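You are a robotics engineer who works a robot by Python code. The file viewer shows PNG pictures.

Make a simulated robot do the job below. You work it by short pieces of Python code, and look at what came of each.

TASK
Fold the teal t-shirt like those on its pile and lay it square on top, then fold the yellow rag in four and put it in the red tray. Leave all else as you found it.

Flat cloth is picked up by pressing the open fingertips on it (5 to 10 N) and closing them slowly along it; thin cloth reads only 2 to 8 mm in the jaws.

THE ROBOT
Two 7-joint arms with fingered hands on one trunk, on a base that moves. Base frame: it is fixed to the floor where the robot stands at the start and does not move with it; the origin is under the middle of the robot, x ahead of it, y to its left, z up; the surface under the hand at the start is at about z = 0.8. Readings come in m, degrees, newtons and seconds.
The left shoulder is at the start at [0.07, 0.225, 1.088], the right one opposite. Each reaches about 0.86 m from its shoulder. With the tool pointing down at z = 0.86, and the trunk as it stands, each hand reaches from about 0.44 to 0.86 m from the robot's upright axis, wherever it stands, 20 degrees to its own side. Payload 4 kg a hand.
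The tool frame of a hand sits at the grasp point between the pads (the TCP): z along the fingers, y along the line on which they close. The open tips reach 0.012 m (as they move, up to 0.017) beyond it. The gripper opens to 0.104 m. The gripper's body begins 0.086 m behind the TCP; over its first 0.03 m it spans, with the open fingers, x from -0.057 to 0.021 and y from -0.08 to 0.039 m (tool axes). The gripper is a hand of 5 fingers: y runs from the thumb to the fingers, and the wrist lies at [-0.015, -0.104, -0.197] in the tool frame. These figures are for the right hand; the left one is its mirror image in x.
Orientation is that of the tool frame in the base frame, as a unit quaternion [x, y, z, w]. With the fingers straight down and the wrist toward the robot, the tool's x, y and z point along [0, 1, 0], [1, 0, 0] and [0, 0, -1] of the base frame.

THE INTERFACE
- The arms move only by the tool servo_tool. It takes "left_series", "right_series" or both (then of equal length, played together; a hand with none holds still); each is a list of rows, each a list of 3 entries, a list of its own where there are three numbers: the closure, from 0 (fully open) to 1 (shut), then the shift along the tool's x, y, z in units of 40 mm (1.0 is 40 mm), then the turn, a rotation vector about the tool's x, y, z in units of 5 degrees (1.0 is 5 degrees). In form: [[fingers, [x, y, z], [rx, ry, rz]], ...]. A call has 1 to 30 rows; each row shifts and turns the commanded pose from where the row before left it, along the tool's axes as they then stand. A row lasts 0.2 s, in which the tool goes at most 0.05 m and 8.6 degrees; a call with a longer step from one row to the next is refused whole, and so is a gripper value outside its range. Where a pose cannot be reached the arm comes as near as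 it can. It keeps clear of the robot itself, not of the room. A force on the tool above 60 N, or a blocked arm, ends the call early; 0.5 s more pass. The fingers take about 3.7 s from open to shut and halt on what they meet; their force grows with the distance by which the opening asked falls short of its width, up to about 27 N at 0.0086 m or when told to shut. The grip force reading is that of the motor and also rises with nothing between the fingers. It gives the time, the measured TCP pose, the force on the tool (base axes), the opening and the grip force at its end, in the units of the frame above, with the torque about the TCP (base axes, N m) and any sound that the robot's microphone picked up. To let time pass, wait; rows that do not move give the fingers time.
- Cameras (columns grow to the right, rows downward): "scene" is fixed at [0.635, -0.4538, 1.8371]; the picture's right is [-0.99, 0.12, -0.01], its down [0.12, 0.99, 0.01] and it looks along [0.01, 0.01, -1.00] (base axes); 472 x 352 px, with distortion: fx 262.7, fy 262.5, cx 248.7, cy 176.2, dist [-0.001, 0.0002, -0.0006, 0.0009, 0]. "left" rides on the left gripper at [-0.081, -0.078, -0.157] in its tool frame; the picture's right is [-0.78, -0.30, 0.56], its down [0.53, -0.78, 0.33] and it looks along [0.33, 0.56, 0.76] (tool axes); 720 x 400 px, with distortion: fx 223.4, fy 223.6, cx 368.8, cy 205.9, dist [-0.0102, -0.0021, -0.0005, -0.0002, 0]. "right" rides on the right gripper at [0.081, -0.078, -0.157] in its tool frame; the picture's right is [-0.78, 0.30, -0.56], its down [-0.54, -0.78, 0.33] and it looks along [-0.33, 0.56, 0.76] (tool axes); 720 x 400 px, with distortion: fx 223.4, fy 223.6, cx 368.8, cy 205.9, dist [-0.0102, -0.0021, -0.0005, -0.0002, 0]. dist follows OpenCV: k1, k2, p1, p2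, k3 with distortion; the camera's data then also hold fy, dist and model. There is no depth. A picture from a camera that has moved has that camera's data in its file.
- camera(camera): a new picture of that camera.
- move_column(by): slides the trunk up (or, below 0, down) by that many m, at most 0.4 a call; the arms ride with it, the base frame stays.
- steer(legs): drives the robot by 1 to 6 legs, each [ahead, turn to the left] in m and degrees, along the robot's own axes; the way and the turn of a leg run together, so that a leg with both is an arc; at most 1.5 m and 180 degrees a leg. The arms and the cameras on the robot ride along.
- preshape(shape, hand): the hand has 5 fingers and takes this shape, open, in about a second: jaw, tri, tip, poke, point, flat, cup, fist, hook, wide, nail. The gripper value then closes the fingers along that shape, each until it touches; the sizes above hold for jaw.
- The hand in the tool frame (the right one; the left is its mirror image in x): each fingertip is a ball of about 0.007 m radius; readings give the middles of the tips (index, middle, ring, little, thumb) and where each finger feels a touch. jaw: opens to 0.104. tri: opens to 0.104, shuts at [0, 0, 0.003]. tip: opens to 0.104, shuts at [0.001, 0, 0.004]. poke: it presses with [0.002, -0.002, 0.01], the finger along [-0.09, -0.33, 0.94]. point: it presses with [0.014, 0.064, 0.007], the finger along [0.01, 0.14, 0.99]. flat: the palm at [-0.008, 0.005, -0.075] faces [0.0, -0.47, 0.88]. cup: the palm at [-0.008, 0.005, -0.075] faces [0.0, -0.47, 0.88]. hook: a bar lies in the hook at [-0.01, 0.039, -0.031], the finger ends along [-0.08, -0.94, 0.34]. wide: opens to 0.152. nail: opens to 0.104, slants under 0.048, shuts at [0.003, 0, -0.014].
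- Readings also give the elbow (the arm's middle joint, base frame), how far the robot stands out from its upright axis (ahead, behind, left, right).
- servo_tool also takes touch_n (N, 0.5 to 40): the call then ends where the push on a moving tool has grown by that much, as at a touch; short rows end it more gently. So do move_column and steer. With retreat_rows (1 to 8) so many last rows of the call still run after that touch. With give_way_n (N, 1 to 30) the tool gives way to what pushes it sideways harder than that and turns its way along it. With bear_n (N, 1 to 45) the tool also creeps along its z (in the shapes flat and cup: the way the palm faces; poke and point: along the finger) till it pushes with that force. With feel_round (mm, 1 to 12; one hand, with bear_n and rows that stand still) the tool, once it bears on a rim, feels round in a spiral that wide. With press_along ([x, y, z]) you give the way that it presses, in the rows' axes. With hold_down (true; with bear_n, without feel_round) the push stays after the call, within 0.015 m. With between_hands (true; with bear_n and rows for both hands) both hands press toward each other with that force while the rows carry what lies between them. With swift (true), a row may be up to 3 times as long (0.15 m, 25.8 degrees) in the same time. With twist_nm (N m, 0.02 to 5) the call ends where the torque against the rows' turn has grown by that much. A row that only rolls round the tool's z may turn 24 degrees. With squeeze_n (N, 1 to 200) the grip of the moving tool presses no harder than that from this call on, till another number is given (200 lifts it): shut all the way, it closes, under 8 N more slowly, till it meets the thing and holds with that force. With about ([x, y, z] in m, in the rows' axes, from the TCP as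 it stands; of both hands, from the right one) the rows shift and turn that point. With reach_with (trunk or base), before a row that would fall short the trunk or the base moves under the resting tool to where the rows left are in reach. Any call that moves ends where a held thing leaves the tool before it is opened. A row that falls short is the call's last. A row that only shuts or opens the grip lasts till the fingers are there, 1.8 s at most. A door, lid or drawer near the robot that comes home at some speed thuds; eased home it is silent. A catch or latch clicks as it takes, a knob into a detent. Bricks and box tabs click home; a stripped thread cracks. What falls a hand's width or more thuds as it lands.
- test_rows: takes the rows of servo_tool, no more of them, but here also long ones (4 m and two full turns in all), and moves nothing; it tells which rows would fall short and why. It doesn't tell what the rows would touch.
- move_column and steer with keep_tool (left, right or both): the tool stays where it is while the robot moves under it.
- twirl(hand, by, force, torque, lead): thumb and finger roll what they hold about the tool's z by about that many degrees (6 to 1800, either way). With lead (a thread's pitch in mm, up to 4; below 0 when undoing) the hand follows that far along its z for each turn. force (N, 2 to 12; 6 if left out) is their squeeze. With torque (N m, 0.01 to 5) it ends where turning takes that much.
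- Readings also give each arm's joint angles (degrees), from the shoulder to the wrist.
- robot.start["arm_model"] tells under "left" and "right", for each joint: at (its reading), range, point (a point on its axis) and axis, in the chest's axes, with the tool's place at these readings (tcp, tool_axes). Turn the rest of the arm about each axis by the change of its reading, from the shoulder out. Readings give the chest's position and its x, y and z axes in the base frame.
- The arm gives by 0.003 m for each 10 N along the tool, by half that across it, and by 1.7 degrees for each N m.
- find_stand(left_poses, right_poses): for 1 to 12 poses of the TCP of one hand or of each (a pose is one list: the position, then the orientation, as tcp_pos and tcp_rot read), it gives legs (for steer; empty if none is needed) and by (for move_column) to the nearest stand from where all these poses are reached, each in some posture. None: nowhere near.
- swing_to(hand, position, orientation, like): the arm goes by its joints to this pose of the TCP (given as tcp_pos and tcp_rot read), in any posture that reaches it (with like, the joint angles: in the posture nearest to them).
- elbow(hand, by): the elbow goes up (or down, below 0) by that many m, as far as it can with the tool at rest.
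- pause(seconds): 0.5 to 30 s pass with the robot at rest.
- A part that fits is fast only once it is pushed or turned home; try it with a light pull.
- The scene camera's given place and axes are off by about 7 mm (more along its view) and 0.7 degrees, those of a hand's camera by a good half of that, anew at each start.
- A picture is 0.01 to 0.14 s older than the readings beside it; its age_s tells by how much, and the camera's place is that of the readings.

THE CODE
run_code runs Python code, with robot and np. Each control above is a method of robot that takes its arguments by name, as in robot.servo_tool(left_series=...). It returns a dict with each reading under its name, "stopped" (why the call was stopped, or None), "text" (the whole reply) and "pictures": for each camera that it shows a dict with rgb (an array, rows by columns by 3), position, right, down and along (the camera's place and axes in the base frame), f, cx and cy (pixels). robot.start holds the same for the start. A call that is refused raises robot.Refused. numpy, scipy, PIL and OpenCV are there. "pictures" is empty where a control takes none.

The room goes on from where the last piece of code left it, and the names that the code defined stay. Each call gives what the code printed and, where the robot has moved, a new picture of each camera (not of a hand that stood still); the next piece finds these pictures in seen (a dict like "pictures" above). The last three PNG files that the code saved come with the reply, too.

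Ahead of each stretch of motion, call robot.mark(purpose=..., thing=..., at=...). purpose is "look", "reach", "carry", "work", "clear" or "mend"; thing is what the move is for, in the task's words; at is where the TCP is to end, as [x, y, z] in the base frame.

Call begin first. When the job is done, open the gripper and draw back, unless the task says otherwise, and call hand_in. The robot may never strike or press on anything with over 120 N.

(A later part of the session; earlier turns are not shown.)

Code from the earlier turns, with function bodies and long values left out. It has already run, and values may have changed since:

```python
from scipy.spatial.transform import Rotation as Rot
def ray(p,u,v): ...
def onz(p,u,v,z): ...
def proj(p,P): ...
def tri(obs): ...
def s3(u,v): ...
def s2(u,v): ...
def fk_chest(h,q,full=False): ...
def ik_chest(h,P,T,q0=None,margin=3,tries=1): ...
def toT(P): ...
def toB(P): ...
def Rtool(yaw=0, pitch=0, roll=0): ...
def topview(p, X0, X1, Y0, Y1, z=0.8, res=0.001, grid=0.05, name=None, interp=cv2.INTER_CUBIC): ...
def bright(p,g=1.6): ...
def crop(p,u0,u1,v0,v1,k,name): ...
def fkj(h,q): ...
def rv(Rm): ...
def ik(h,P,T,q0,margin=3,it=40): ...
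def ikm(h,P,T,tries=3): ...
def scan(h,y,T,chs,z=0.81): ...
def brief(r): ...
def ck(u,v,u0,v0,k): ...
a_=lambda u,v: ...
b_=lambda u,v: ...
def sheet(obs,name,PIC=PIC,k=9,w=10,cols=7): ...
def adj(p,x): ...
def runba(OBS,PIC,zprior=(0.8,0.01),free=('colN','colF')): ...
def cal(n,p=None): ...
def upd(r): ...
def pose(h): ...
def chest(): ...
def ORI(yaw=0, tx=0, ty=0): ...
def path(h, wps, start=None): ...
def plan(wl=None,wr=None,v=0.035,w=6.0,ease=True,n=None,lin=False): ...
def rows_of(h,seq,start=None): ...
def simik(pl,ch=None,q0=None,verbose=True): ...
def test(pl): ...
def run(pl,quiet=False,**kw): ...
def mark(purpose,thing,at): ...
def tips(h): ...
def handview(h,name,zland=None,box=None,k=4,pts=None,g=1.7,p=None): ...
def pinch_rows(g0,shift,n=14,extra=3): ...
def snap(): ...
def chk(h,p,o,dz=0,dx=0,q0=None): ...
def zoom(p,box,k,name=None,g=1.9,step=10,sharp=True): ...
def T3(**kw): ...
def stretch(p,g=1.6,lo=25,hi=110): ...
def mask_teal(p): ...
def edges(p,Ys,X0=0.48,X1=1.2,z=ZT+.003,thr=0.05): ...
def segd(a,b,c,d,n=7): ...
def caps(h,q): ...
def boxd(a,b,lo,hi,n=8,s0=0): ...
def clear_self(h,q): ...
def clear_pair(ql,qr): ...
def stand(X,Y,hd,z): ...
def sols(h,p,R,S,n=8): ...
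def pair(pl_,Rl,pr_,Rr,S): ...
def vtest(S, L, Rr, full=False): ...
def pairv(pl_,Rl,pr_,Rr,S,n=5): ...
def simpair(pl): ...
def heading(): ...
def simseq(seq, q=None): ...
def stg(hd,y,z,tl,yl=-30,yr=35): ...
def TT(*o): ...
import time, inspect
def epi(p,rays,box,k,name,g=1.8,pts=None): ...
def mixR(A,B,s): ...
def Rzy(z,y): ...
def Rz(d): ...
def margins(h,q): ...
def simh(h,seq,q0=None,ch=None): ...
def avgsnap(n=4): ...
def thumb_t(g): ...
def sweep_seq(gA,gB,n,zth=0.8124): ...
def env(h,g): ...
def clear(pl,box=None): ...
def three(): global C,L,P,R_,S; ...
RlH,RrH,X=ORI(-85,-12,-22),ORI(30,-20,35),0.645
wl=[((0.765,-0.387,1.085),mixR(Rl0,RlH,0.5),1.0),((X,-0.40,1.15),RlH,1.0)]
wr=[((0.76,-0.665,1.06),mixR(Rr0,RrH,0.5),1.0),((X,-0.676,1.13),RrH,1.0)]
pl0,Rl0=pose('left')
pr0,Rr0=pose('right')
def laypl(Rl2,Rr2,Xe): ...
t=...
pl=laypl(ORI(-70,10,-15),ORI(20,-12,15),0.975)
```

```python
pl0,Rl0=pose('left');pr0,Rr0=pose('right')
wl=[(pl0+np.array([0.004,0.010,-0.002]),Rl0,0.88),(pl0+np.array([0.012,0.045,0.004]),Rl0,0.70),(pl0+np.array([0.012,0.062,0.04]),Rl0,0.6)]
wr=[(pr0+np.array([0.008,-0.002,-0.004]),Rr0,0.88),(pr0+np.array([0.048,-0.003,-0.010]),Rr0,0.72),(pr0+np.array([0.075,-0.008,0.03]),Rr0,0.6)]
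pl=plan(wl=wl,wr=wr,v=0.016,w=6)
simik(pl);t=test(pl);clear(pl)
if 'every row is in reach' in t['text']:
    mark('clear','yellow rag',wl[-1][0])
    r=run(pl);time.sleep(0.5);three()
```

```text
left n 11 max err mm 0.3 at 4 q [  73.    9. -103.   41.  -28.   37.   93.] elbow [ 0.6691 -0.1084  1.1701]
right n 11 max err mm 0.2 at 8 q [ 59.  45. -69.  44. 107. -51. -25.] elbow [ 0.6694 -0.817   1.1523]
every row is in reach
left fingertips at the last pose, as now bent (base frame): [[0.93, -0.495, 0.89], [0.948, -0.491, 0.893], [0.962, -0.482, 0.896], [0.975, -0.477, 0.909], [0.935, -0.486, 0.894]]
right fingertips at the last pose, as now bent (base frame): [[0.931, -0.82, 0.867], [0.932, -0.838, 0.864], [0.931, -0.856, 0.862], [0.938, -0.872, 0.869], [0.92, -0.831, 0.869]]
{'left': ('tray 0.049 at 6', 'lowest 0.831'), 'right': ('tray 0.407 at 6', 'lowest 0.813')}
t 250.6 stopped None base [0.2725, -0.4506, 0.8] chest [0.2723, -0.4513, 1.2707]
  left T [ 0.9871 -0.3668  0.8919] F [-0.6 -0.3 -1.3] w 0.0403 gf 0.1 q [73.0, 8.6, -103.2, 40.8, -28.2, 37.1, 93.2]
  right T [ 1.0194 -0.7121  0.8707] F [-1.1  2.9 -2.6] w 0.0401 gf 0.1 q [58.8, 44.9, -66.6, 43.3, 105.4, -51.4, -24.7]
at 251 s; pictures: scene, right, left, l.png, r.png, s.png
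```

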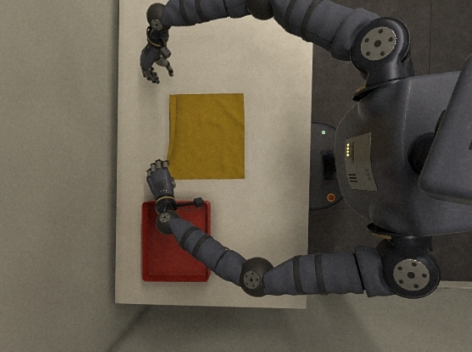

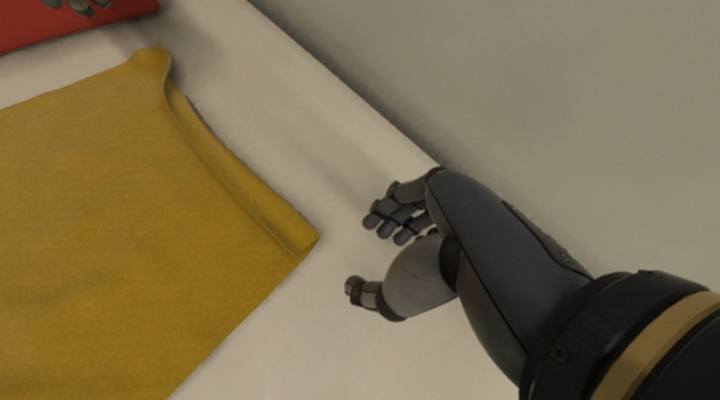

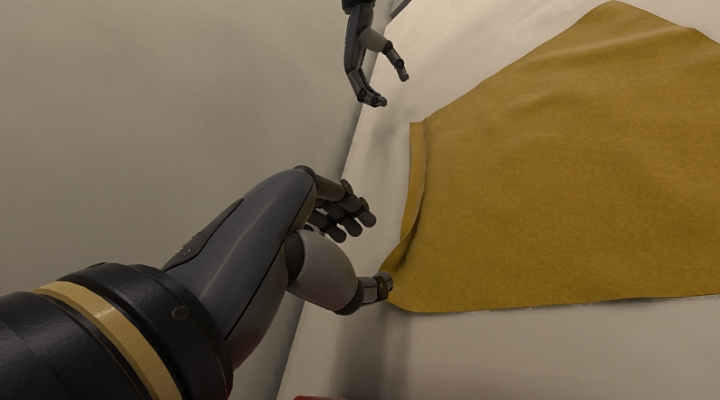

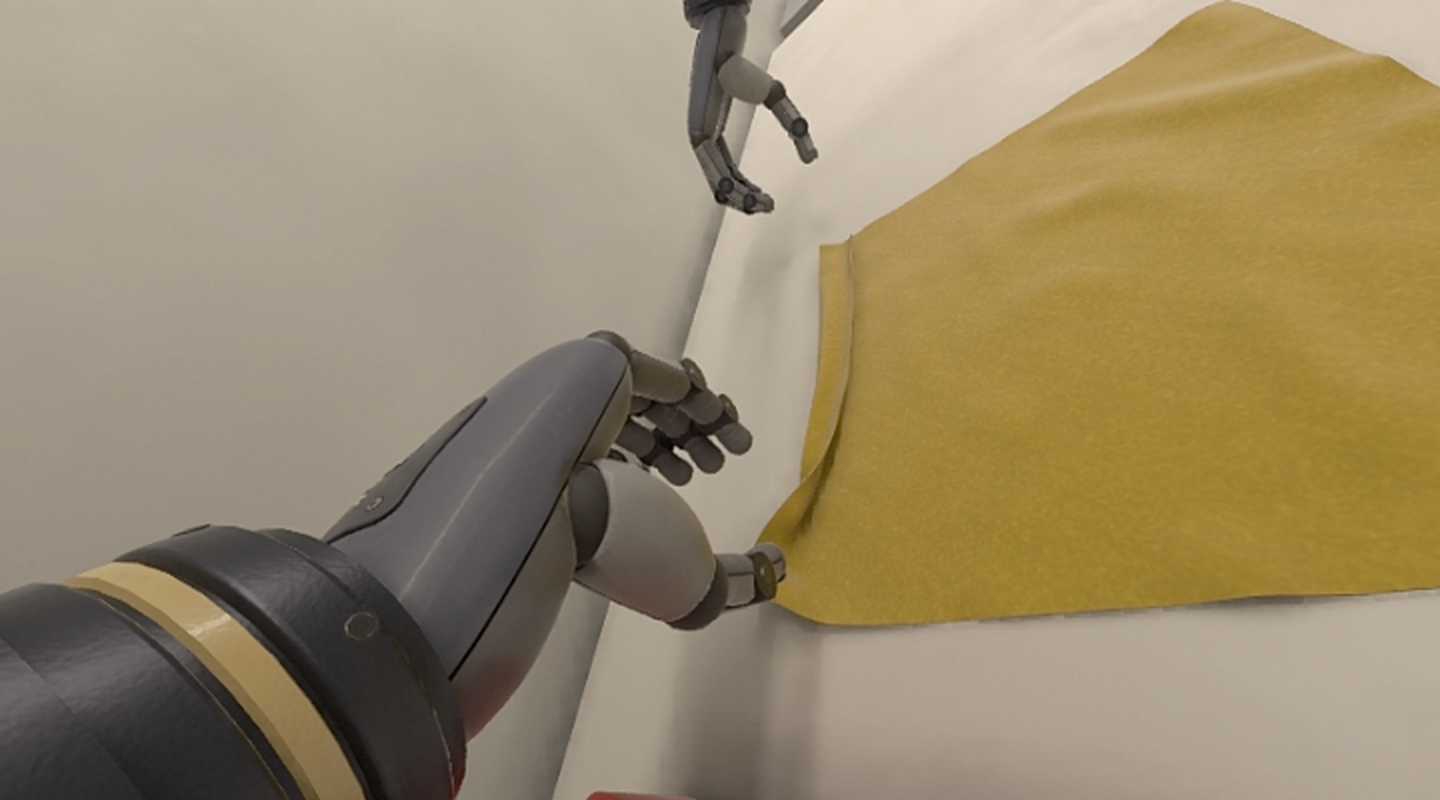

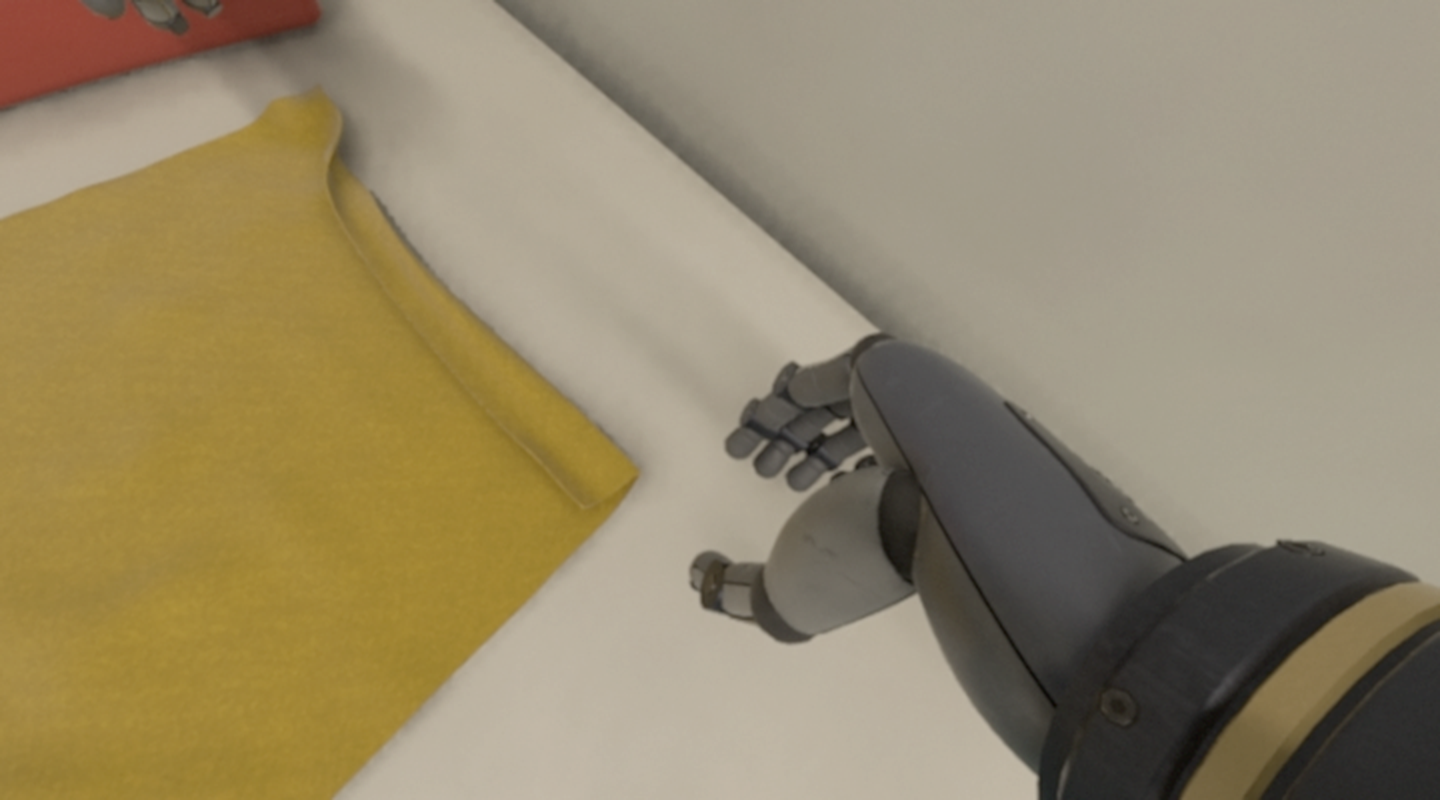

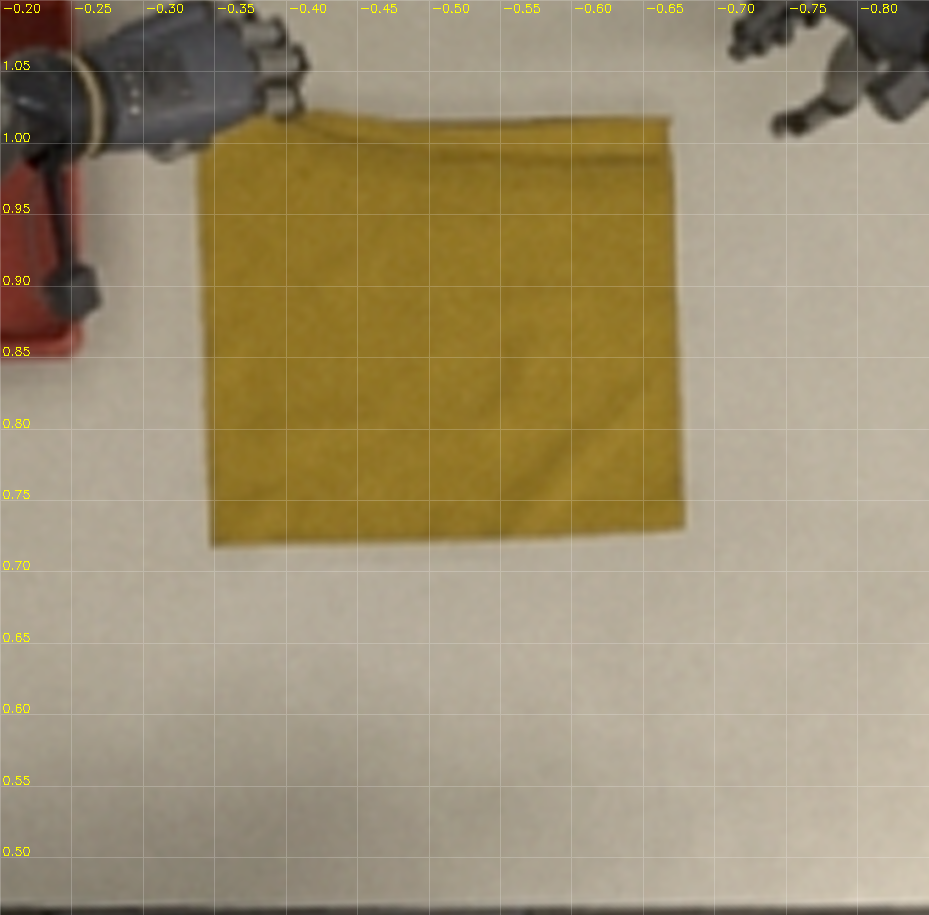

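```python
P=avgsnap(4);C={c:cal(c,P[c]) for c in P};L=C['left'];R_=C['right'];S=C['scene'];P_flat=P
zoom(R_,(110,230,30,130),9,'zr.png',g=1.3)
zoom(R_,(240,340,180,290),9,'zr2.png',g=1.3)
zoom(L,(360,460,110,325),5,'zl.png',g=1.4)
print('fold end',TT((R_,319,237),(L,410,123)))
print('hem tip',TT((R_,293,254),(L,426,118)))
for nm,uv in dict(hemtip=(293,254),fold=(319,237),edge=(260,305),edge2=(180,385)).items(): print(nm,[np.round(toT(onz(R_,*uv,z)),3) for z in (0.803,0.81,0.82)])
for nm,uv in dict(Btip=(160,44),b2=(140,50),b3=(128,63),b4=(170,65),b5=(165,90)).items(): print(nm,[np.round(toT(onz(R_,*uv,z)),3) for z in (0.803,0.815,0.83,0.845)])
for nm,uv in dict(l1=(410,312),l2=(390,301),l3=(380,268),l4=(600,300),l5=(410,235)).items(): print(nm,[np.round(toT(onz(L,*uv,z)),3) for z in (0.803,0.815,0.83,0.845)])
```

```text
fold end (array([ 1.013 , -0.6656,  0.8124]), array([0.001, 0.001]))
hem tip (array([ 0.9824, -0.6594,  0.8071]), array([0.0004, 0.0004]))
hemtip [array([ 0.982, -0.659,  0.803]), array([ 0.982, -0.66 ,  0.81 ]), array([ 0.981, -0.662,  0.82 ])]
fold [array([ 1.014, -0.664,  0.803]), array([ 1.013, -0.665,  0.81 ]), array([ 1.01 , -0.667,  0.82 ])]
edge [array([ 0.93 , -0.674,  0.803]), array([ 0.931, -0.675,  0.81 ]), array([ 0.932, -0.676,  0.82 ])]
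edge2 [array([ 0.854, -0.676,  0.803]), array([ 0.857, -0.676,  0.81 ]), array([ 0.861, -0.678,  0.82 ])]
Btip [array([ 1.051, -0.315,  0.803]), array([ 1.047, -0.334,  0.815]), array([ 1.041, -0.358,  0.83 ]), array([ 1.035, -0.382,  0.845])]
b2 [array([ 1.025, -0.315,  0.803]), array([ 1.022, -0.334,  0.815]), array([ 1.018, -0.358,  0.83 ]), array([ 1.013, -0.382,  0.845])]
b3 [array([ 1.003, -0.332,  0.803]), array([ 1.   , -0.35 ,  0.815]), array([ 0.997, -0.373,  0.83 ]), array([ 0.994, -0.396,  0.845])]
b4 [array([ 1.039, -0.357,  0.803]), array([ 1.035, -0.374,  0.815]), array([ 1.03 , -0.396,  0.83 ]), array([ 1.025, -0.417,  0.845])]
b5 [array([ 1.011, -0.395,  0.803]), array([ 1.009, -0.41 ,  0.815]), array([ 1.005, -0.429,  0.83 ]), array([ 1.002, -0.448,  0.845])]
l1 [array([ 1.004, -0.334,  0.803]), array([ 0.996, -0.331,  0.815]), array([ 0.985, -0.328,  0.83 ]), array([ 0.975, -0.324,  0.845])]
l2 [array([ 1.032, -0.347,  0.803]), array([ 1.022, -0.343,  0.815]), array([ 1.01 , -0.338,  0.83 ]), array([ 0.997, -0.334,  0.845])]
l3 [array([ 1.054, -0.389,  0.803]), array([ 1.043, -0.383,  0.815]), array([ 1.029, -0.376,  0.83 ]), array([ 1.015, -0.368,  0.845])]
l4 [array([ 0.856, -0.339,  0.803]), array([ 0.856, -0.336,  0.815]), array([ 0.856, -0.332,  0.83 ]), array([ 0.856, -0.328,  0.845])]
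l5 [array([ 1.009, -0.427,  0.803]), array([ 1.   , -0.419,  0.815]), array([ 0.989, -0.409,  0.83 ]), array([ 0.979, -0.398,  0.845])]
at 251 s; pictures: zr.png, zr2.png, zl.png
```

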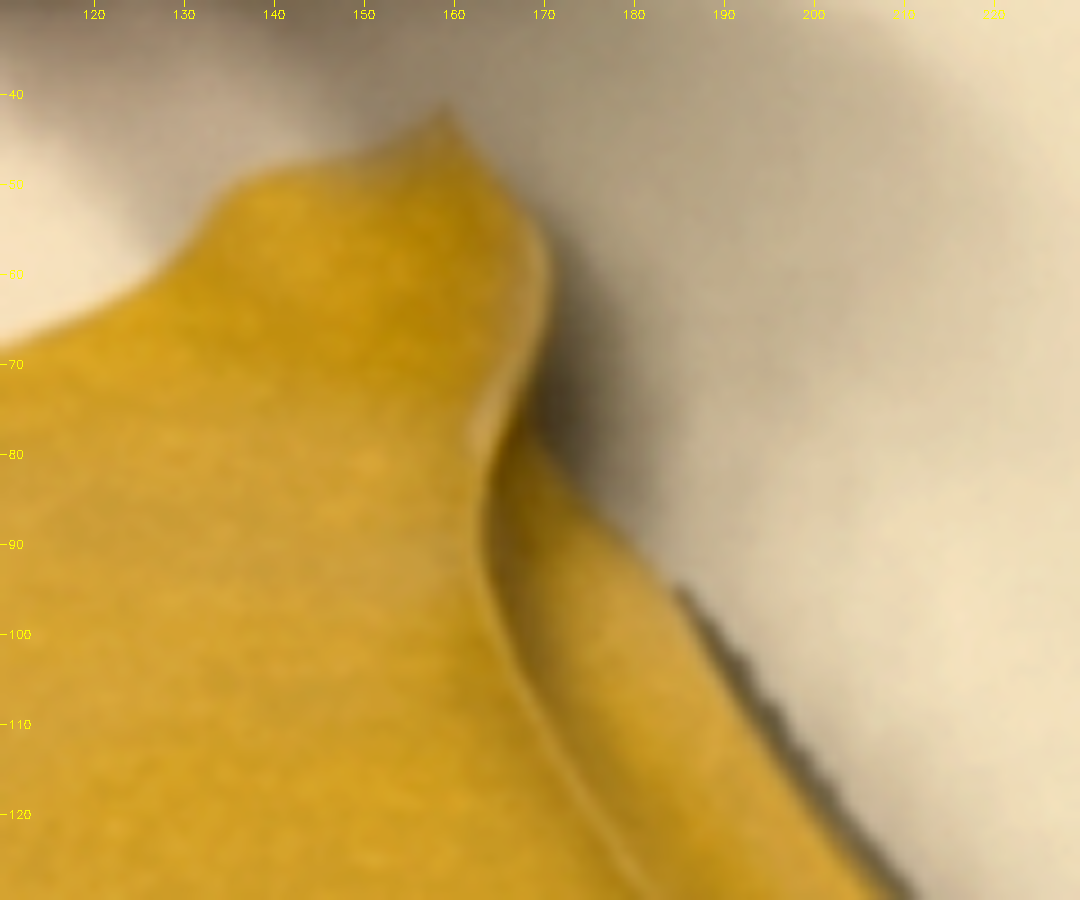

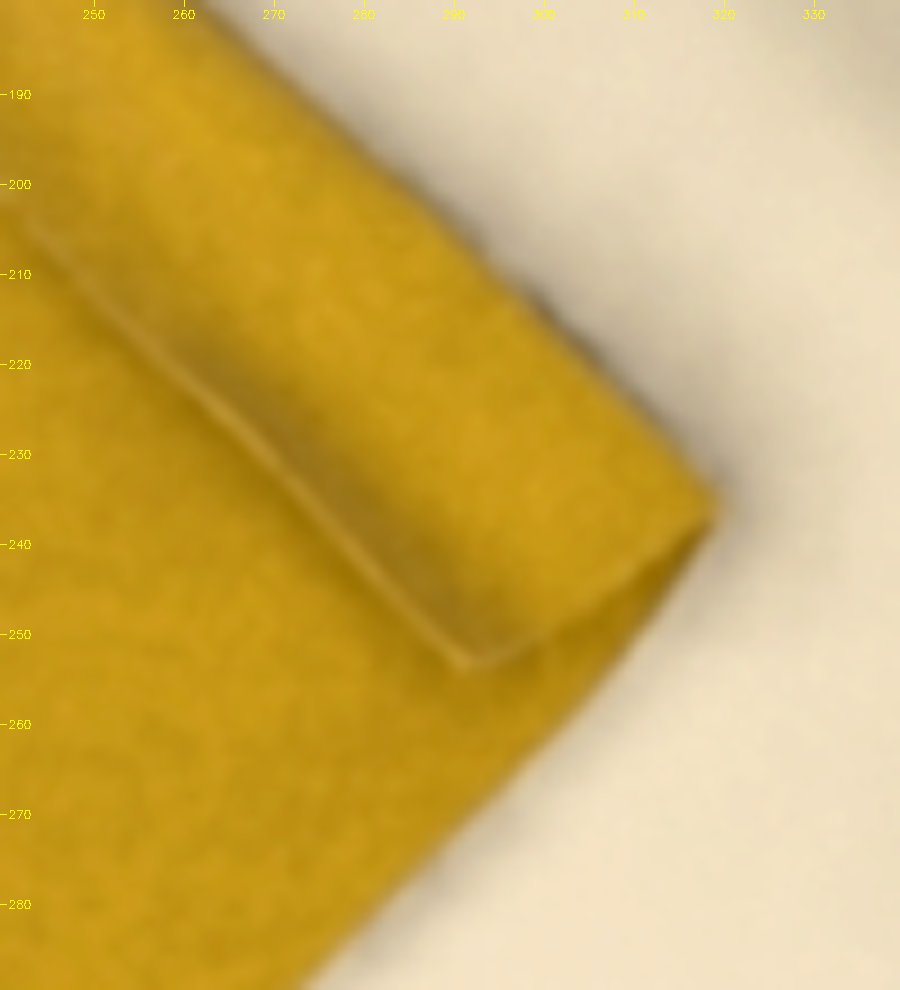

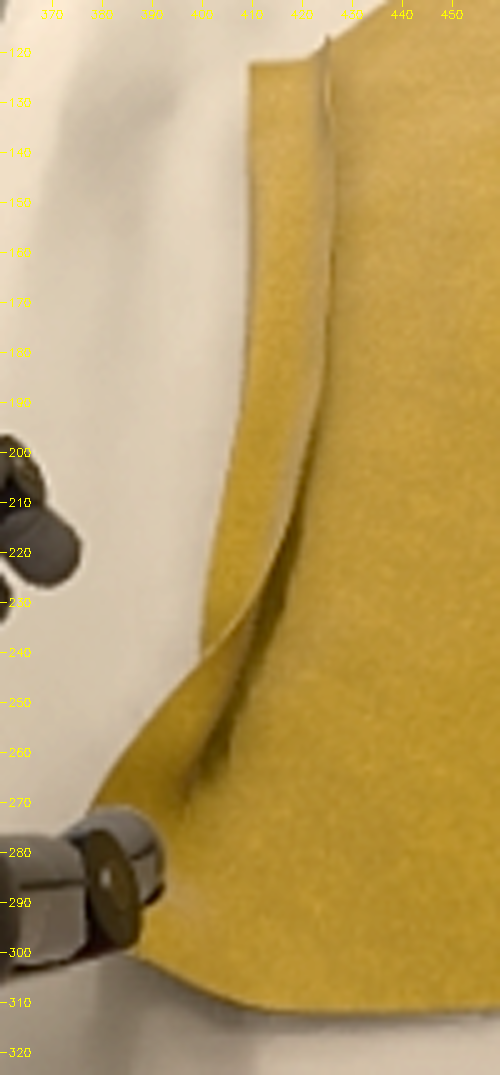

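```python
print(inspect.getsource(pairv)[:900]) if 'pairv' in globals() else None
cp,cR=chest()
def foldwps(lean,pitchE,zE=0.85):
    out={}
    for h,s,p0,pE in (('left',-1,(1.027,-0.362,0.813),(0.745,-0.372,zE)),('right',1,(0.994,-0.642,0.817),(0.755,-0.66,zE))):
        RE=Rot.from_euler('y',-pitchE,degrees=True).as_matrix()@ORI(0,0,s*lean)
        R0=Rtool(0,3);p0=np.array(p0);pE=np.array(pE)
        out[h]=[(p0,R0,1.0),(np.array([1.01,p0[1],0.87]),mixR(R0,RE,0.15),1.0),(np.array([0.90,(p0[1]+pE[1])/2,0.925]),mixR(R0,RE,0.55),1.0),(np.array([0.80,pE[1],0.90]),mixR(R0,RE,0.9),1.0),(pE,RE,1.0)]
    return out
for dz in (0,-0.06):
  for lean,pitchE in ((0,30),(25,35),(40,40),(50,45)):
    W=foldwps(lean,pitchE);pl=plan(wl=W['left'],wr=W['right'],v=0.02)
    print('dz',dz,'lean',lean,'pitch',pitchE)
    for h in pl:
        q,er,tv,mg,el=simh(h,pl[h],ch=(cp+np.array([0,0,dz]),cR));print('   ',h,'err %.1f'%(er*1000),np.round(q),'mg %.0f'%mg,'elbow',np.round(el,2))
    clear(pl)
```

```text
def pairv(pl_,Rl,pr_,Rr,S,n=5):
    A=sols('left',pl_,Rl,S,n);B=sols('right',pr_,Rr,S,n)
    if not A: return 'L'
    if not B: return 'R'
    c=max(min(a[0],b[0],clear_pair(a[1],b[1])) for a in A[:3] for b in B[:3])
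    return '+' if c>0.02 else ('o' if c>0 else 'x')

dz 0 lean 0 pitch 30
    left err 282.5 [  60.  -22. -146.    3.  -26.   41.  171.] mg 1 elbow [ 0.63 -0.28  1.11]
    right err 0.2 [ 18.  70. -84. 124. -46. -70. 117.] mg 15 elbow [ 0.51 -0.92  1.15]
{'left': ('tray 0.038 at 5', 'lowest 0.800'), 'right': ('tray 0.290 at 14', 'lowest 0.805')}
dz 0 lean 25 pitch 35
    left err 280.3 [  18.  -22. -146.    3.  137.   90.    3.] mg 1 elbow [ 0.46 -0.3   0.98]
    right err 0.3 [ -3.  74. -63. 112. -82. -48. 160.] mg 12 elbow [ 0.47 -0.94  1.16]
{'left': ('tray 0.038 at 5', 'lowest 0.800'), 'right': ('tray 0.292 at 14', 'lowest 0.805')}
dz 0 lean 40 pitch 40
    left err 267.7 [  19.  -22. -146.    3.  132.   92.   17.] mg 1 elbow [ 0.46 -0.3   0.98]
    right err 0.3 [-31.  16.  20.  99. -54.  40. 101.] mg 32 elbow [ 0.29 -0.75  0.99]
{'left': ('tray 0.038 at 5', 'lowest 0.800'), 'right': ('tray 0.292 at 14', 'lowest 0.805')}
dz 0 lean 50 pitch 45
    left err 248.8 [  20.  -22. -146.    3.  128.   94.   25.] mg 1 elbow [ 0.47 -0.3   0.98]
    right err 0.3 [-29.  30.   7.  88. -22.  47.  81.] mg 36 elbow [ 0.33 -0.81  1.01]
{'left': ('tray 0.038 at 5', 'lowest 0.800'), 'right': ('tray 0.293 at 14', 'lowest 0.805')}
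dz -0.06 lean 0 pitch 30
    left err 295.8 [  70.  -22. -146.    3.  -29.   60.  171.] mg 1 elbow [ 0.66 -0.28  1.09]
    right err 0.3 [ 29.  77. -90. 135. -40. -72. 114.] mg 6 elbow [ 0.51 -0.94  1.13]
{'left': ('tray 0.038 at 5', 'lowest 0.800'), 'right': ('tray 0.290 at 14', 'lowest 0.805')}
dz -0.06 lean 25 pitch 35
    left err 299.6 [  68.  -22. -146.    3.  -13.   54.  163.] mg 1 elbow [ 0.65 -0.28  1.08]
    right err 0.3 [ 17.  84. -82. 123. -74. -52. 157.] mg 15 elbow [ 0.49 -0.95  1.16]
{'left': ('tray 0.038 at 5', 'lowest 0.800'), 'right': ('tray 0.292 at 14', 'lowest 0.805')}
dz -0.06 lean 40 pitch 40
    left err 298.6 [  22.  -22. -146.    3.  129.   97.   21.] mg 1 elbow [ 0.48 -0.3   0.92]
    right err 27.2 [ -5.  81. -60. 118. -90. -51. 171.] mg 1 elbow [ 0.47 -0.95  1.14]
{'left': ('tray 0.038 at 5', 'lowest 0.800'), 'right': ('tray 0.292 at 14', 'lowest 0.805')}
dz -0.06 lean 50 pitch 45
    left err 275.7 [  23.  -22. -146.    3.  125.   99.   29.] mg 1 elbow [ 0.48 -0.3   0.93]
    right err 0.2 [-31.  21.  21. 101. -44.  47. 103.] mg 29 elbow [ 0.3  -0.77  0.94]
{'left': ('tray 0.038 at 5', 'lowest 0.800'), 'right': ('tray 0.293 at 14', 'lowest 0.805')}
at 251 s; pictures: none, as the robot has not moved
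```

```python
for yaw,pitch in ((0,3),(0,12),(-20,3),(-20,12),(-35,5),(-45,5)):
    Rt=Rtool(yaw,pitch);pt=np.array([1.03,-0.362,0.815])
    pl=plan(wl=[(pt+np.array([0,0,0.05]),Rt,0.7),(pt,Rt,0.7)],v=0.03)
    t=robot.test_rows(left_series=rows_of('left',pl['left']));print(yaw,pitch,t['text'].split('\n')[0][:260])
    for dz in (0,-0.06):
        q,er,tv,mg,el=simh('left',pl['left'],ch=(cp+np.array([0,0,dz]),cR));print('     dz',dz,'err %.1f'%(er*1000),np.round(q),'mg %.0f'%mg,'elbow',np.round(el,2))
```

```text
0 3 left hand would fall short: row 10, 11, 12, 13, 14 (row 10: joint 3, 7 at its end (1 is at the shoulder); short by 0.003 m and 5.0 degrees; another posture of the arm reaches the last pose; with reach_with the robot looks for a place from which the rows are in
     dz 0 err 58.8 [  64.  -16. -146.    3.  -27.   22.  171.] mg 1 elbow [ 0.65 -0.24  1.12]
     dz -0.06 err 90.7 [  72.  -22. -146.    3.  -37.   35.  171.] mg 1 elbow [ 0.66 -0.28  1.1 ]
0 12 every row is in reach
     dz 0 err 0.2 [  77.  -13. -146.   38.   50.  -26.  102.] mg 1 elbow [ 0.68 -0.22  1.18]
     dz -0.06 err 0.3 [  88.  -10. -146.   52.   52.  -29.  105.] mg 1 elbow [ 0.69 -0.21  1.18]
-20 3 left hand would fall short: row 10 (row 10: joint 3, 7 at its end (1 is at the shoulder); short by 0.006 m and 5.0 degrees; another posture of the arm reaches the last pose; with reach_with the robot looks for a place from which the rows are in reach)
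     dz 0 err 17.1 [  69.  -16. -146.   10.  -36.   22.  171.] mg 1 elbow [ 0.66 -0.24  1.14]
     dz -0.06 err 24.2 [  82.  -10. -146.   30.  -32.   20.  171.] mg 1 elbow [ 0.69 -0.2   1.15]
-20 12 every row is in reach
     dz 0 err 0.3 [  77.   -8. -146.   37.   41.   -7.   95.] mg 1 elbow [ 0.68 -0.2   1.18]
     dz -0.06 err 0.7 [  88.   -5. -144.   52.   43.  -11.   95.] mg 1 elbow [ 0.69 -0.17  1.18]
-35 5 every row is in reach
     dz 0 err 1.4 [  66.  -13. -128.    7.  -28.   27.  134.] mg 5 elbow [ 0.66 -0.23  1.13]
     dz -0.06 err 0.2 [  83.   -5. -139.   37.  -28.   17.  151.] mg 5 elbow [ 0.69 -0.18  1.16]
-45 5 left hand would fall short: row 7, 8, 9 (row 7: the arm is stretched; short by 0.004 m and 0.0 degrees; the last pose is in reach with the trunk moved by -0.05 m; with reach_with the robot looks for a place from which the rows are in reach)
     dz 0 err 12.0 [  64.  -16. -100.    3.  -44.   37.  114.] mg 1 elbow [ 0.66 -0.21  1.13]
     dz -0.06 err 0.2 [  77.   -5. -125.   26.  -30.   29.  131.] mg 18 elbow [ 0.68 -0.18  1.13]
at 251 s; pictures: scene
```

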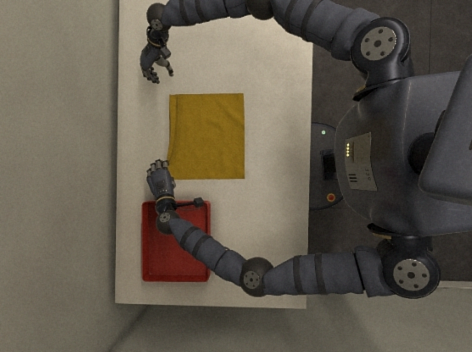

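```python
pl0,Rl0=pose('left');pr0,Rr0=pose('right')
hl=np.array([1.036,-0.362,0.878]);hr=np.array([0.982,-0.642,0.88])
for mid,end in (((-45,22),(0,5)),((-40,28),(0,5)),((-45,22),(-10,5)),((-35,20),(0,8))):
    wl=[((1.005,-0.364,0.895),Rtool(*mid),0.62),(hl,Rtool(*end),0.62)]
    pl=plan(wl=wl,v=0.03)
    t=robot.test_rows(left_series=rows_of('left',pl['left']));print(mid,end,len(pl['left']),t['text'].split('\n')[0][:260])
    q,er,tv,mg,el=simh('left',pl['left']);print('     err %.1f'%(er*1000),np.round(q),'mg %.0f'%mg,'elbow',np.round(el,2))
    W=foldwps(25,35);P_,Rs,G=path('left',W['left'])
    seq=[];prev=(hl-np.array([0,0,0.05]),Rtool(*end))
    for w in W['left']:
        for s in np.linspace(0,1,7)[1:]: seq.append((prev[0]+(w[0]-prev[0])*s,mixR(prev[1],w[1],s),1))
        prev=w
    q,er,tv,mg,el=simh('left',seq,q0=q,ch=(cp+np.array([0,0,-0.05]),cR));print('     fold err %.1f'%(er*1000),np.round(q),'mg %.0f'%mg,'elbow',np.round(el,2))
print([ (round(a,3),np.round(b)) for a,b in sols('left',hl,Rtool(0,5),(cp,cR),12)[:6]])
```

```text
(-45, 22) (0, 5) 15 every row is in reach
     err 0.2 [  87.  -12. -144.   42.   80.  -27.   76.] mg 1 elbow [ 0.69 -0.22  1.24]
     fold err 0.1 [  77.   16. -143.  118.  -31.  -87.  149.] mg 1 elbow [ 0.66 -0.06  1.13]
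(-40, 28) (0, 5) 16 every row is in reach
     err 0.3 [  87.  -12. -144.   42.   80.  -28.   76.] mg 1 elbow [ 0.69 -0.22  1.24]
     fold err 0.1 [  77.   16. -143.  118.  -31.  -87.  149.] mg 1 elbow [ 0.66 -0.06  1.13]
(-45, 22) (-10, 5) 14 every row is in reach
     err 0.3 [  87.   -9. -144.   43.   86.  -20.   61.] mg 1 elbow [ 0.69 -0.2   1.24]
     fold err 0.3 [  77.   16. -143.  118.  -31.  -87.  149.] mg 1 elbow [ 0.66 -0.06  1.13]
(-35, 20) (0, 8) 15 every row is in reach
     err 0.3 [  88.  -12. -146.   46.   69.  -27.   88.] mg 1 elbow [ 0.69 -0.21  1.24]
     fold err 0.1 [  77.   17. -142.  118.  -32.  -86.  149.] mg 2 elbow [ 0.66 -0.06  1.13]
[(np.float64(0.05), array([ 62.,  -3., -73.,  43.,  27., -50.,  50.])), (np.float64(0.049), array([ 61.,  -4., -70.,  42.,  24., -50.,  48.])), (np.float64(0.042), array([ 57.,  -6., -57.,  42.,  16., -52.,  42.])), (np.float64(0.036), array([ 54.,  -8., -48.,  42.,   9., -53.,  37.])), (np.float64(0.03), array([ 52., -10., -41.,  43.,   3., -53.,  34.])), (np.float64(0.03), array([ 52., -10., -40.,  42.,   3., -53.,  34.]))]
at 251 s; pictures: scene
```

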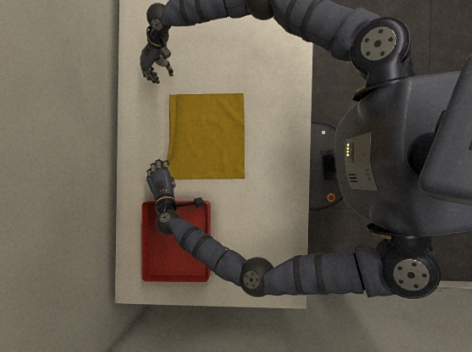

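```python
RL=Rtool(-3,5);RR=Rtool(2,4)
wl=[((1.005,-0.364,0.895),Rtool(-45,22),0.62),(hl,RL,0.62)]
wr=[((1.0,-0.675,0.885),mixR(Rr0,RR,0.5),0.66),(hr,RR,0.72)]
pl=plan(wl=wl,wr=wr,v=0.03)
t=test(pl);clear(pl)
if 'every row is in reach' in t['text']:
    mark('reach','yellow rag',hl)
    r=run(pl);print(chest()[0])
    P=avgsnap(3);C={c:cal(c,P[c]) for c in P};L=C['left'];R_=C['right'];S=C['scene'];P_hov=P
    handview('left','hl.png',zland=0.809,box=(330,510,200,380),k=5,p=P['left'])
    handview('right','hr.png',zland=0.811,box=(230,410,200,380),k=5,p=P['right'])
    print(tips('left'),tips('right'))
```

```text
every row is in reach
left fingertips at the last pose, as now bent (base frame): [[1.01, -0.496, 0.877], [1.013, -0.479, 0.877], [1.016, -0.463, 0.881], [1.02, -0.449, 0.893], [0.957, -0.479, 0.873]]
right fingertips at the last pose, as now bent (base frame): [[0.925, -0.753, 0.878], [0.923, -0.77, 0.878], [0.921, -0.787, 0.882], [0.921, -0.802, 0.894], [0.868, -0.754, 0.875]]
{'left': ('tray 0.052 at 14', 'lowest 0.864'), 'right': ('tray 0.320 at 14', 'lowest 0.853')}
t 254.7 stopped None base [0.2725, -0.4506, 0.8] chest [0.2722, -0.4513, 1.2709]
  left T [ 1.0351 -0.3618  0.8775] F [ 1.2  0.9 -1.3] w 0.0392 gf 0.0 q [85.5, -9.3, -139.0, 43.3, 75.7, -27.3, 72.2]
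  right T [ 0.9818 -0.6412  0.8794] F [0.1 2.5 2.1] w 0.0299 gf 0.1 q [59.3, 53.7, -81.8, 89.1, 34.6, -47.4, 62.2]
[ 0.3252 -0.4148  1.2709]
[[ 1.062  -0.3693  0.8764]
 [ 1.0613 -0.3522  0.8756]
 [ 1.0636 -0.3356  0.8792]
 [ 1.0651 -0.3206  0.892 ]
 [ 1.0083 -0.3606  0.8715]] [[ 1.0028 -0.6347  0.8767]
 [ 1.0037 -0.6522  0.8767]
 [ 1.0043 -0.6679  0.8806]
 [ 1.006  -0.6838  0.893 ]
 [ 0.9598 -0.6425  0.8746]]
at 255 s; pictures: scene, right, left, hl.png, hr.png
```

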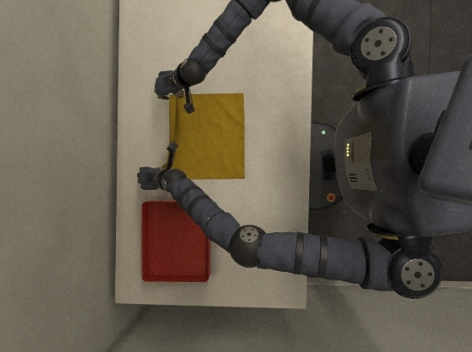

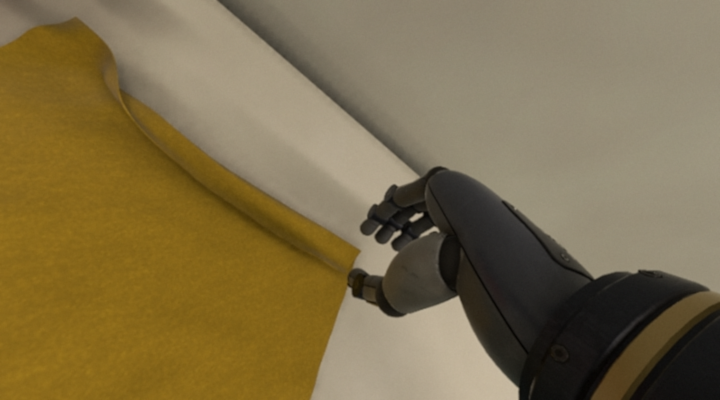

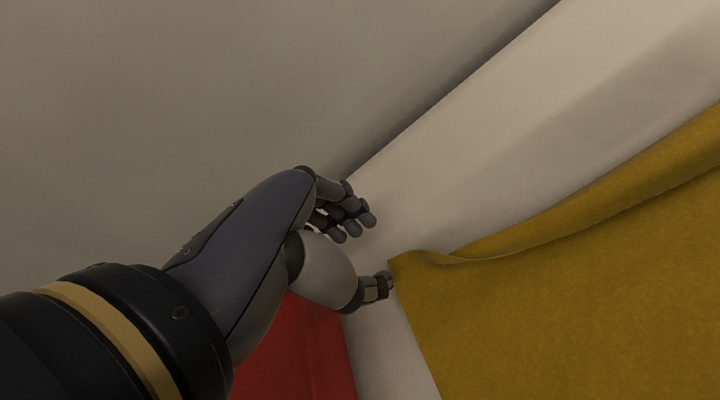

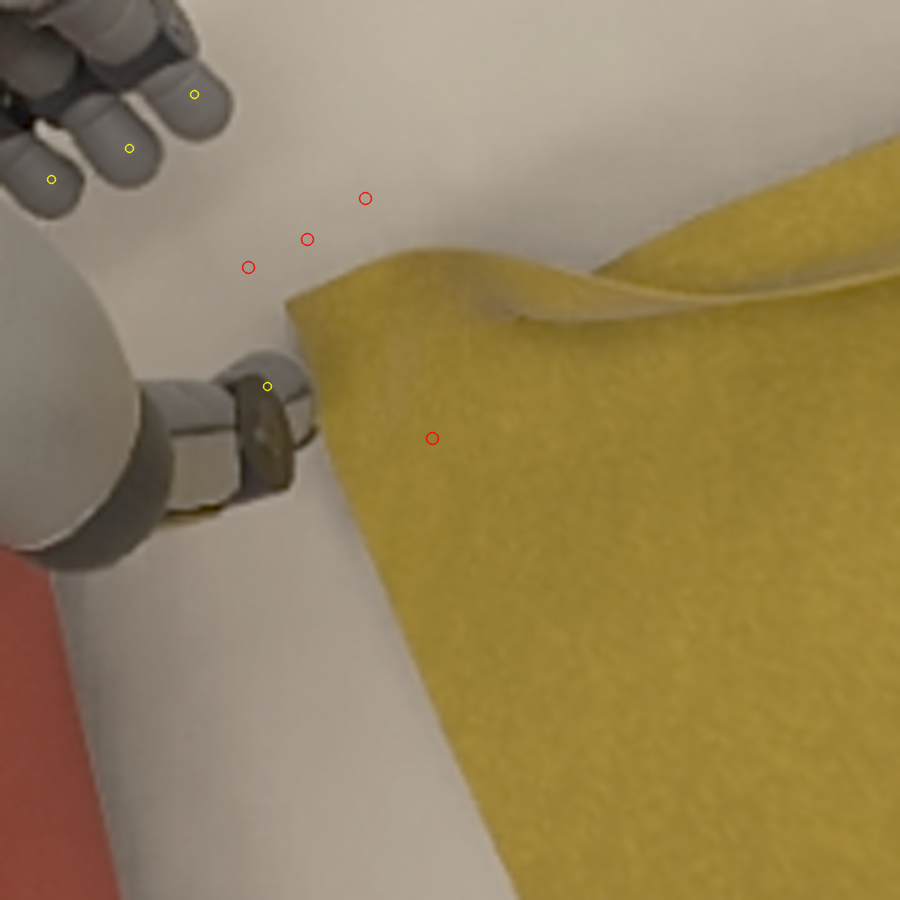

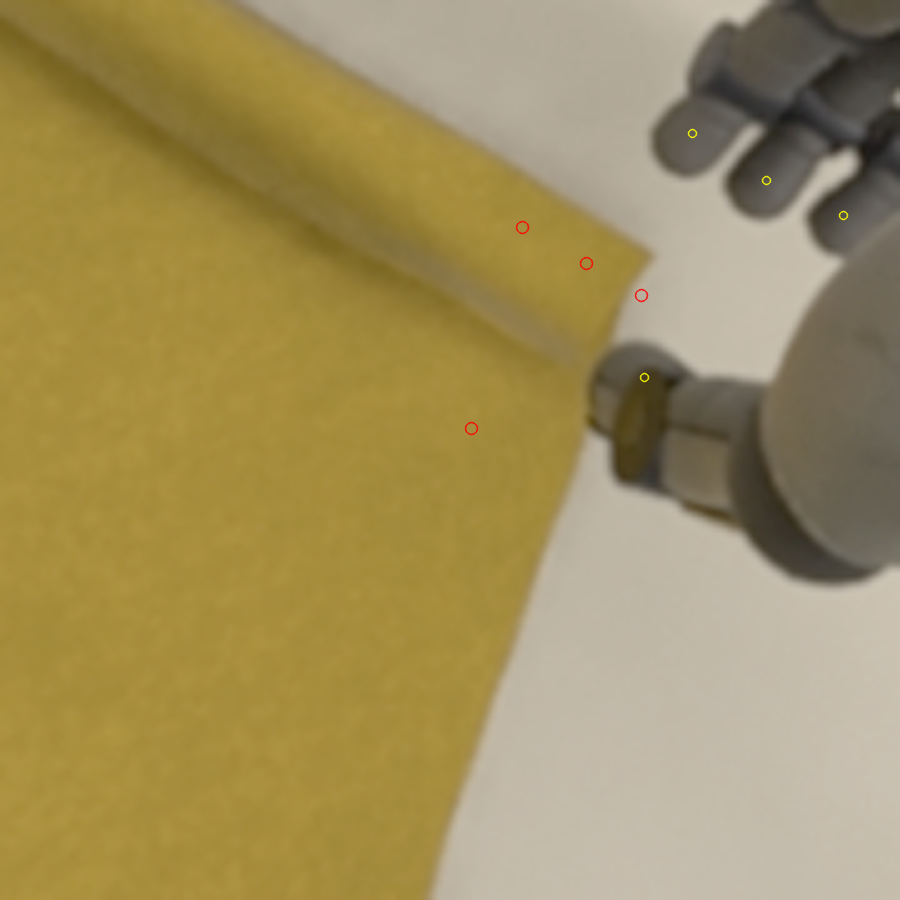

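```python
Cf={c:cal(c,P_flat[c]) for c in P_flat}
print('B',TT((L,387,260.5),(R_,75,17)),TT((L,387,260.5),(Cf['right'],159.5,41.5)))
def curve3(pA,ptsA,pB,polyB,zs=np.arange(0.798,0.84,0.0005)):
    polyB=np.array(polyB,float);d=np.concatenate([np.linspace(polyB[i],polyB[i+1],30) for i in range(len(polyB)-1)])
    for u,v in ptsA:
        Xs=np.array([onz(pA,u,v,z) for z in zs]);uv=proj(pB,Xs);e=np.linalg.norm(uv[:,None]-d[None],axis=2).min(1);i=e.argmin()
        print((u,v),np.round(toT(Xs[i]),4),'err %.1f'%e[i],'sharp %.1f'%e[min(i+10,len(e)-1)])
# far edge near B: left hover picture against the earlier right picture
curve3(L,[(400,254),(412,250),(425,250),(440,254),(455,258),(480,259),(505,254)],Cf['right'],[(159.5,41.5),(165,50),(170,57),(169,68),(165,78),(163,88),(165,100),(170,111),(182,130),(210,165),(243,203),(265,227),(291,254)])
# lip at the right end: earlier right picture against the earlier left picture
curve3(Cf['right'],[(291,254),(283,246),(275,237),(265,227),(250,211)],Cf['left'],[(425.3,117),(425.8,130),(426.3,145),(425.7,165),(424,187),(419,207),(412,226)])
Ll_=L
zoom(R_,(60,150,5,125),8,'zr.png',g=1.3);zoom(R_,(290,375,220,300),11,'zr2.png',g=1.3);
```

```text
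B (array([ 1.0435, -0.3479,  0.8232]), array([0.0006, 0.0006])) (array([ 1.0425, -0.349 ,  0.8267]), array([0.0013, 0.0013]))
(400, 254) [ 1.0415 -0.3641  0.8225] err 0.0 sharp 1.2
(412, 250) [ 1.0372 -0.3784  0.8245] err 0.2 sharp 2.7
(425, 250) [ 1.0298 -0.3904  0.825 ] err 0.1 sharp 3.7
(440, 254) [ 1.0192 -0.401   0.824 ] err 0.1 sharp 4.5
(455, 258) [ 1.0098 -0.4106  0.822 ] err 0.2 sharp 4.3
(480, 259) [ 0.9997 -0.4279  0.8185] err 0.1 sharp 3.0
(505, 254) [ 0.9946 -0.4466  0.815 ] err 0.0 sharp 1.5
(291, 254) [ 0.9803 -0.6587  0.81  ] err 1.3 sharp 3.2
(283, 246) [ 0.9798 -0.6481  0.8145] err 0.1 sharp 2.3
(275, 237) [ 0.9807 -0.6349  0.8125] err 0.1 sharp 1.3
(265, 227) [ 0.9808 -0.6196  0.8115] err 0.1 sharp 1.2
(250, 211) [ 0.9818 -0.594   0.808 ] err 0.1 sharp 1.1
at 255 s; pictures: zr.png, zr2.png
```

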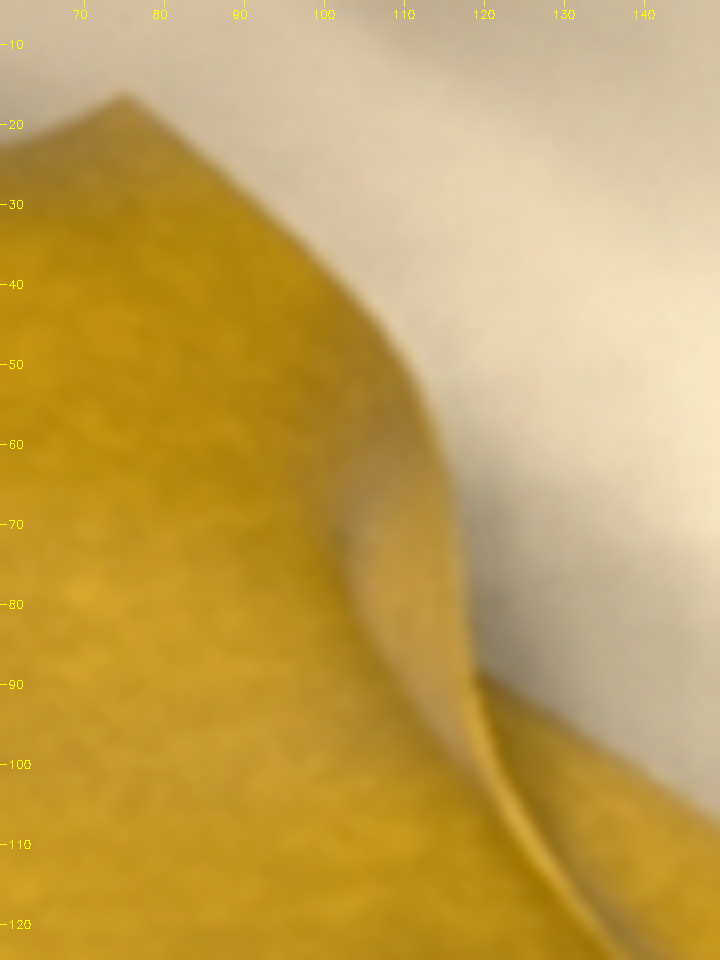

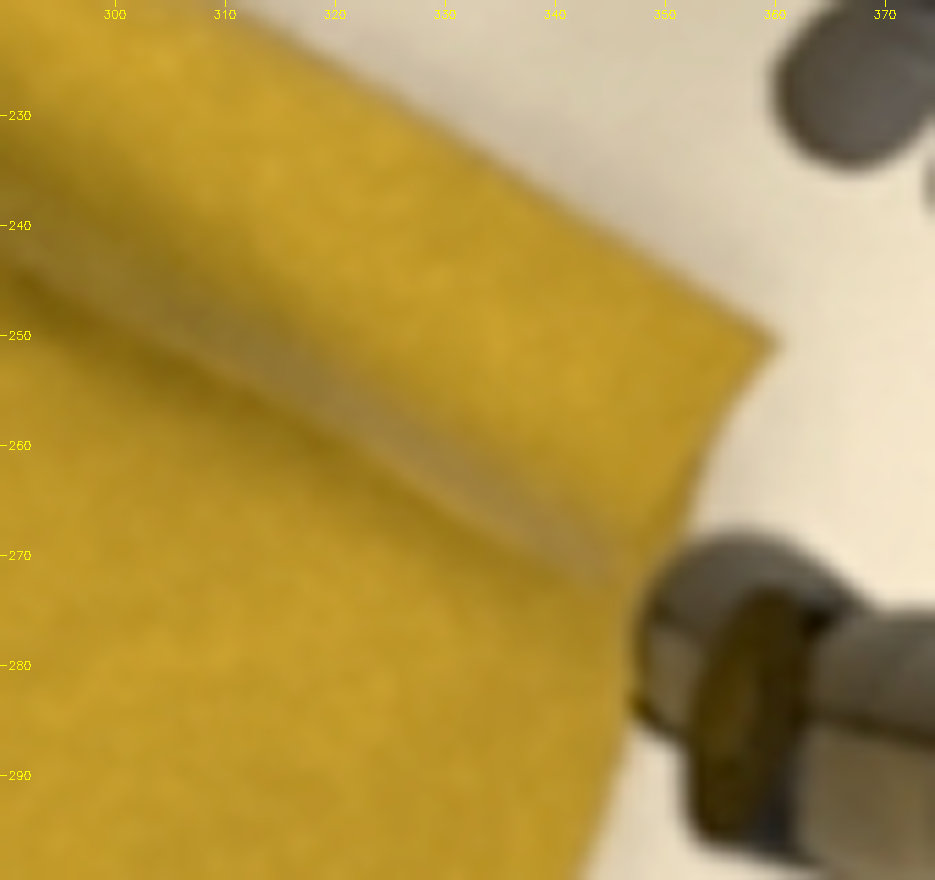

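```python
mark('reach','yellow rag',(1.045,-0.361,0.815))
r=upd(robot.move_column(by=-0.05));brief(r);print(chest()[0])
RL=Rtool(-3,4);RR=Rtool(2,4)
pL=np.array([1.045,-0.361,0.8148]);pR=np.array([0.9795,-0.6415,0.8150])
pl=plan(wl=[(pL,RL,0.62)],wr=[(pR,RR,0.72)],v=0.006)
t=test(pl)
if 'every row is in reach' in t['text']:
    r=run(pl);print(tips('left'),tips('right'))
    P=avgsnap(3);C={c:cal(c,P[c]) for c in P};L=C['left'];R_=C['right']
    handview('left','hl.png',box=(310,490,170,350),k=5,p=P['left'])
    handview('right','hr.png',box=(250,430,170,350),k=5,p=P['right'])
```

```text
t 255.9 stopped None base [0.2725, -0.4506, 0.8] chest [0.2718, -0.4513, 1.2203]
  left T [ 1.0357 -0.362   0.8288] F [-1.1  0.6 -1.5] w 0.0392 gf 0.1 q [85.4, -9.0, -137.8, 43.3, 75.0, -27.8, 71.6]
  right T [ 0.9812 -0.6418  0.8306] F [1.1 4.2 0.7] w 0.0299 gf 0.1 q [59.6, 53.9, -82.1, 89.3, 34.8, -47.4, 62.3]
[ 0.3248 -0.4148  1.2203]
every row is in reach
left fingertips at the last pose, as now bent (base frame): [[1.019, -0.496, 0.812], [1.021, -0.479, 0.812], [1.024, -0.462, 0.816], [1.028, -0.449, 0.828], [0.966, -0.481, 0.809]]
right fingertips at the last pose, as now bent (base frame): [[0.916, -0.752, 0.812], [0.916, -0.769, 0.812], [0.914, -0.786, 0.816], [0.914, -0.801, 0.828], [0.873, -0.754, 0.81]]
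t 257.3 stopped None base [0.2725, -0.4506, 0.8] chest [0.272, -0.4513, 1.221]
  left T [ 1.0447 -0.3608  0.8146] F [-0.2  0.3 -0.3] w 0.0394 gf 0.1 q [77.7, -9.1, -124.6, 33.0, 73.3, -31.2, 57.3]
  right T [ 0.9797 -0.6412  0.815 ] F [0.3 1.  2.3] w 0.0299 gf 0.0 q [57.8, 53.1, -82.3, 88.1, 32.1, -45.8, 64.1]
[[ 1.0715 -0.3682  0.813 ]
 [ 1.0708 -0.3512  0.8122]
 [ 1.0732 -0.3346  0.8158]
 [ 1.0749 -0.3196  0.8286]
 [ 1.0177 -0.3595  0.8091]] [[ 1.0008 -0.6347  0.8125]
 [ 1.0017 -0.6521  0.8125]
 [ 1.0022 -0.6678  0.8163]
 [ 1.0039 -0.6838  0.8288]
 [ 0.9578 -0.6424  0.81  ]]
at 257 s; pictures: scene, right, left, hl.png, hr.png
```

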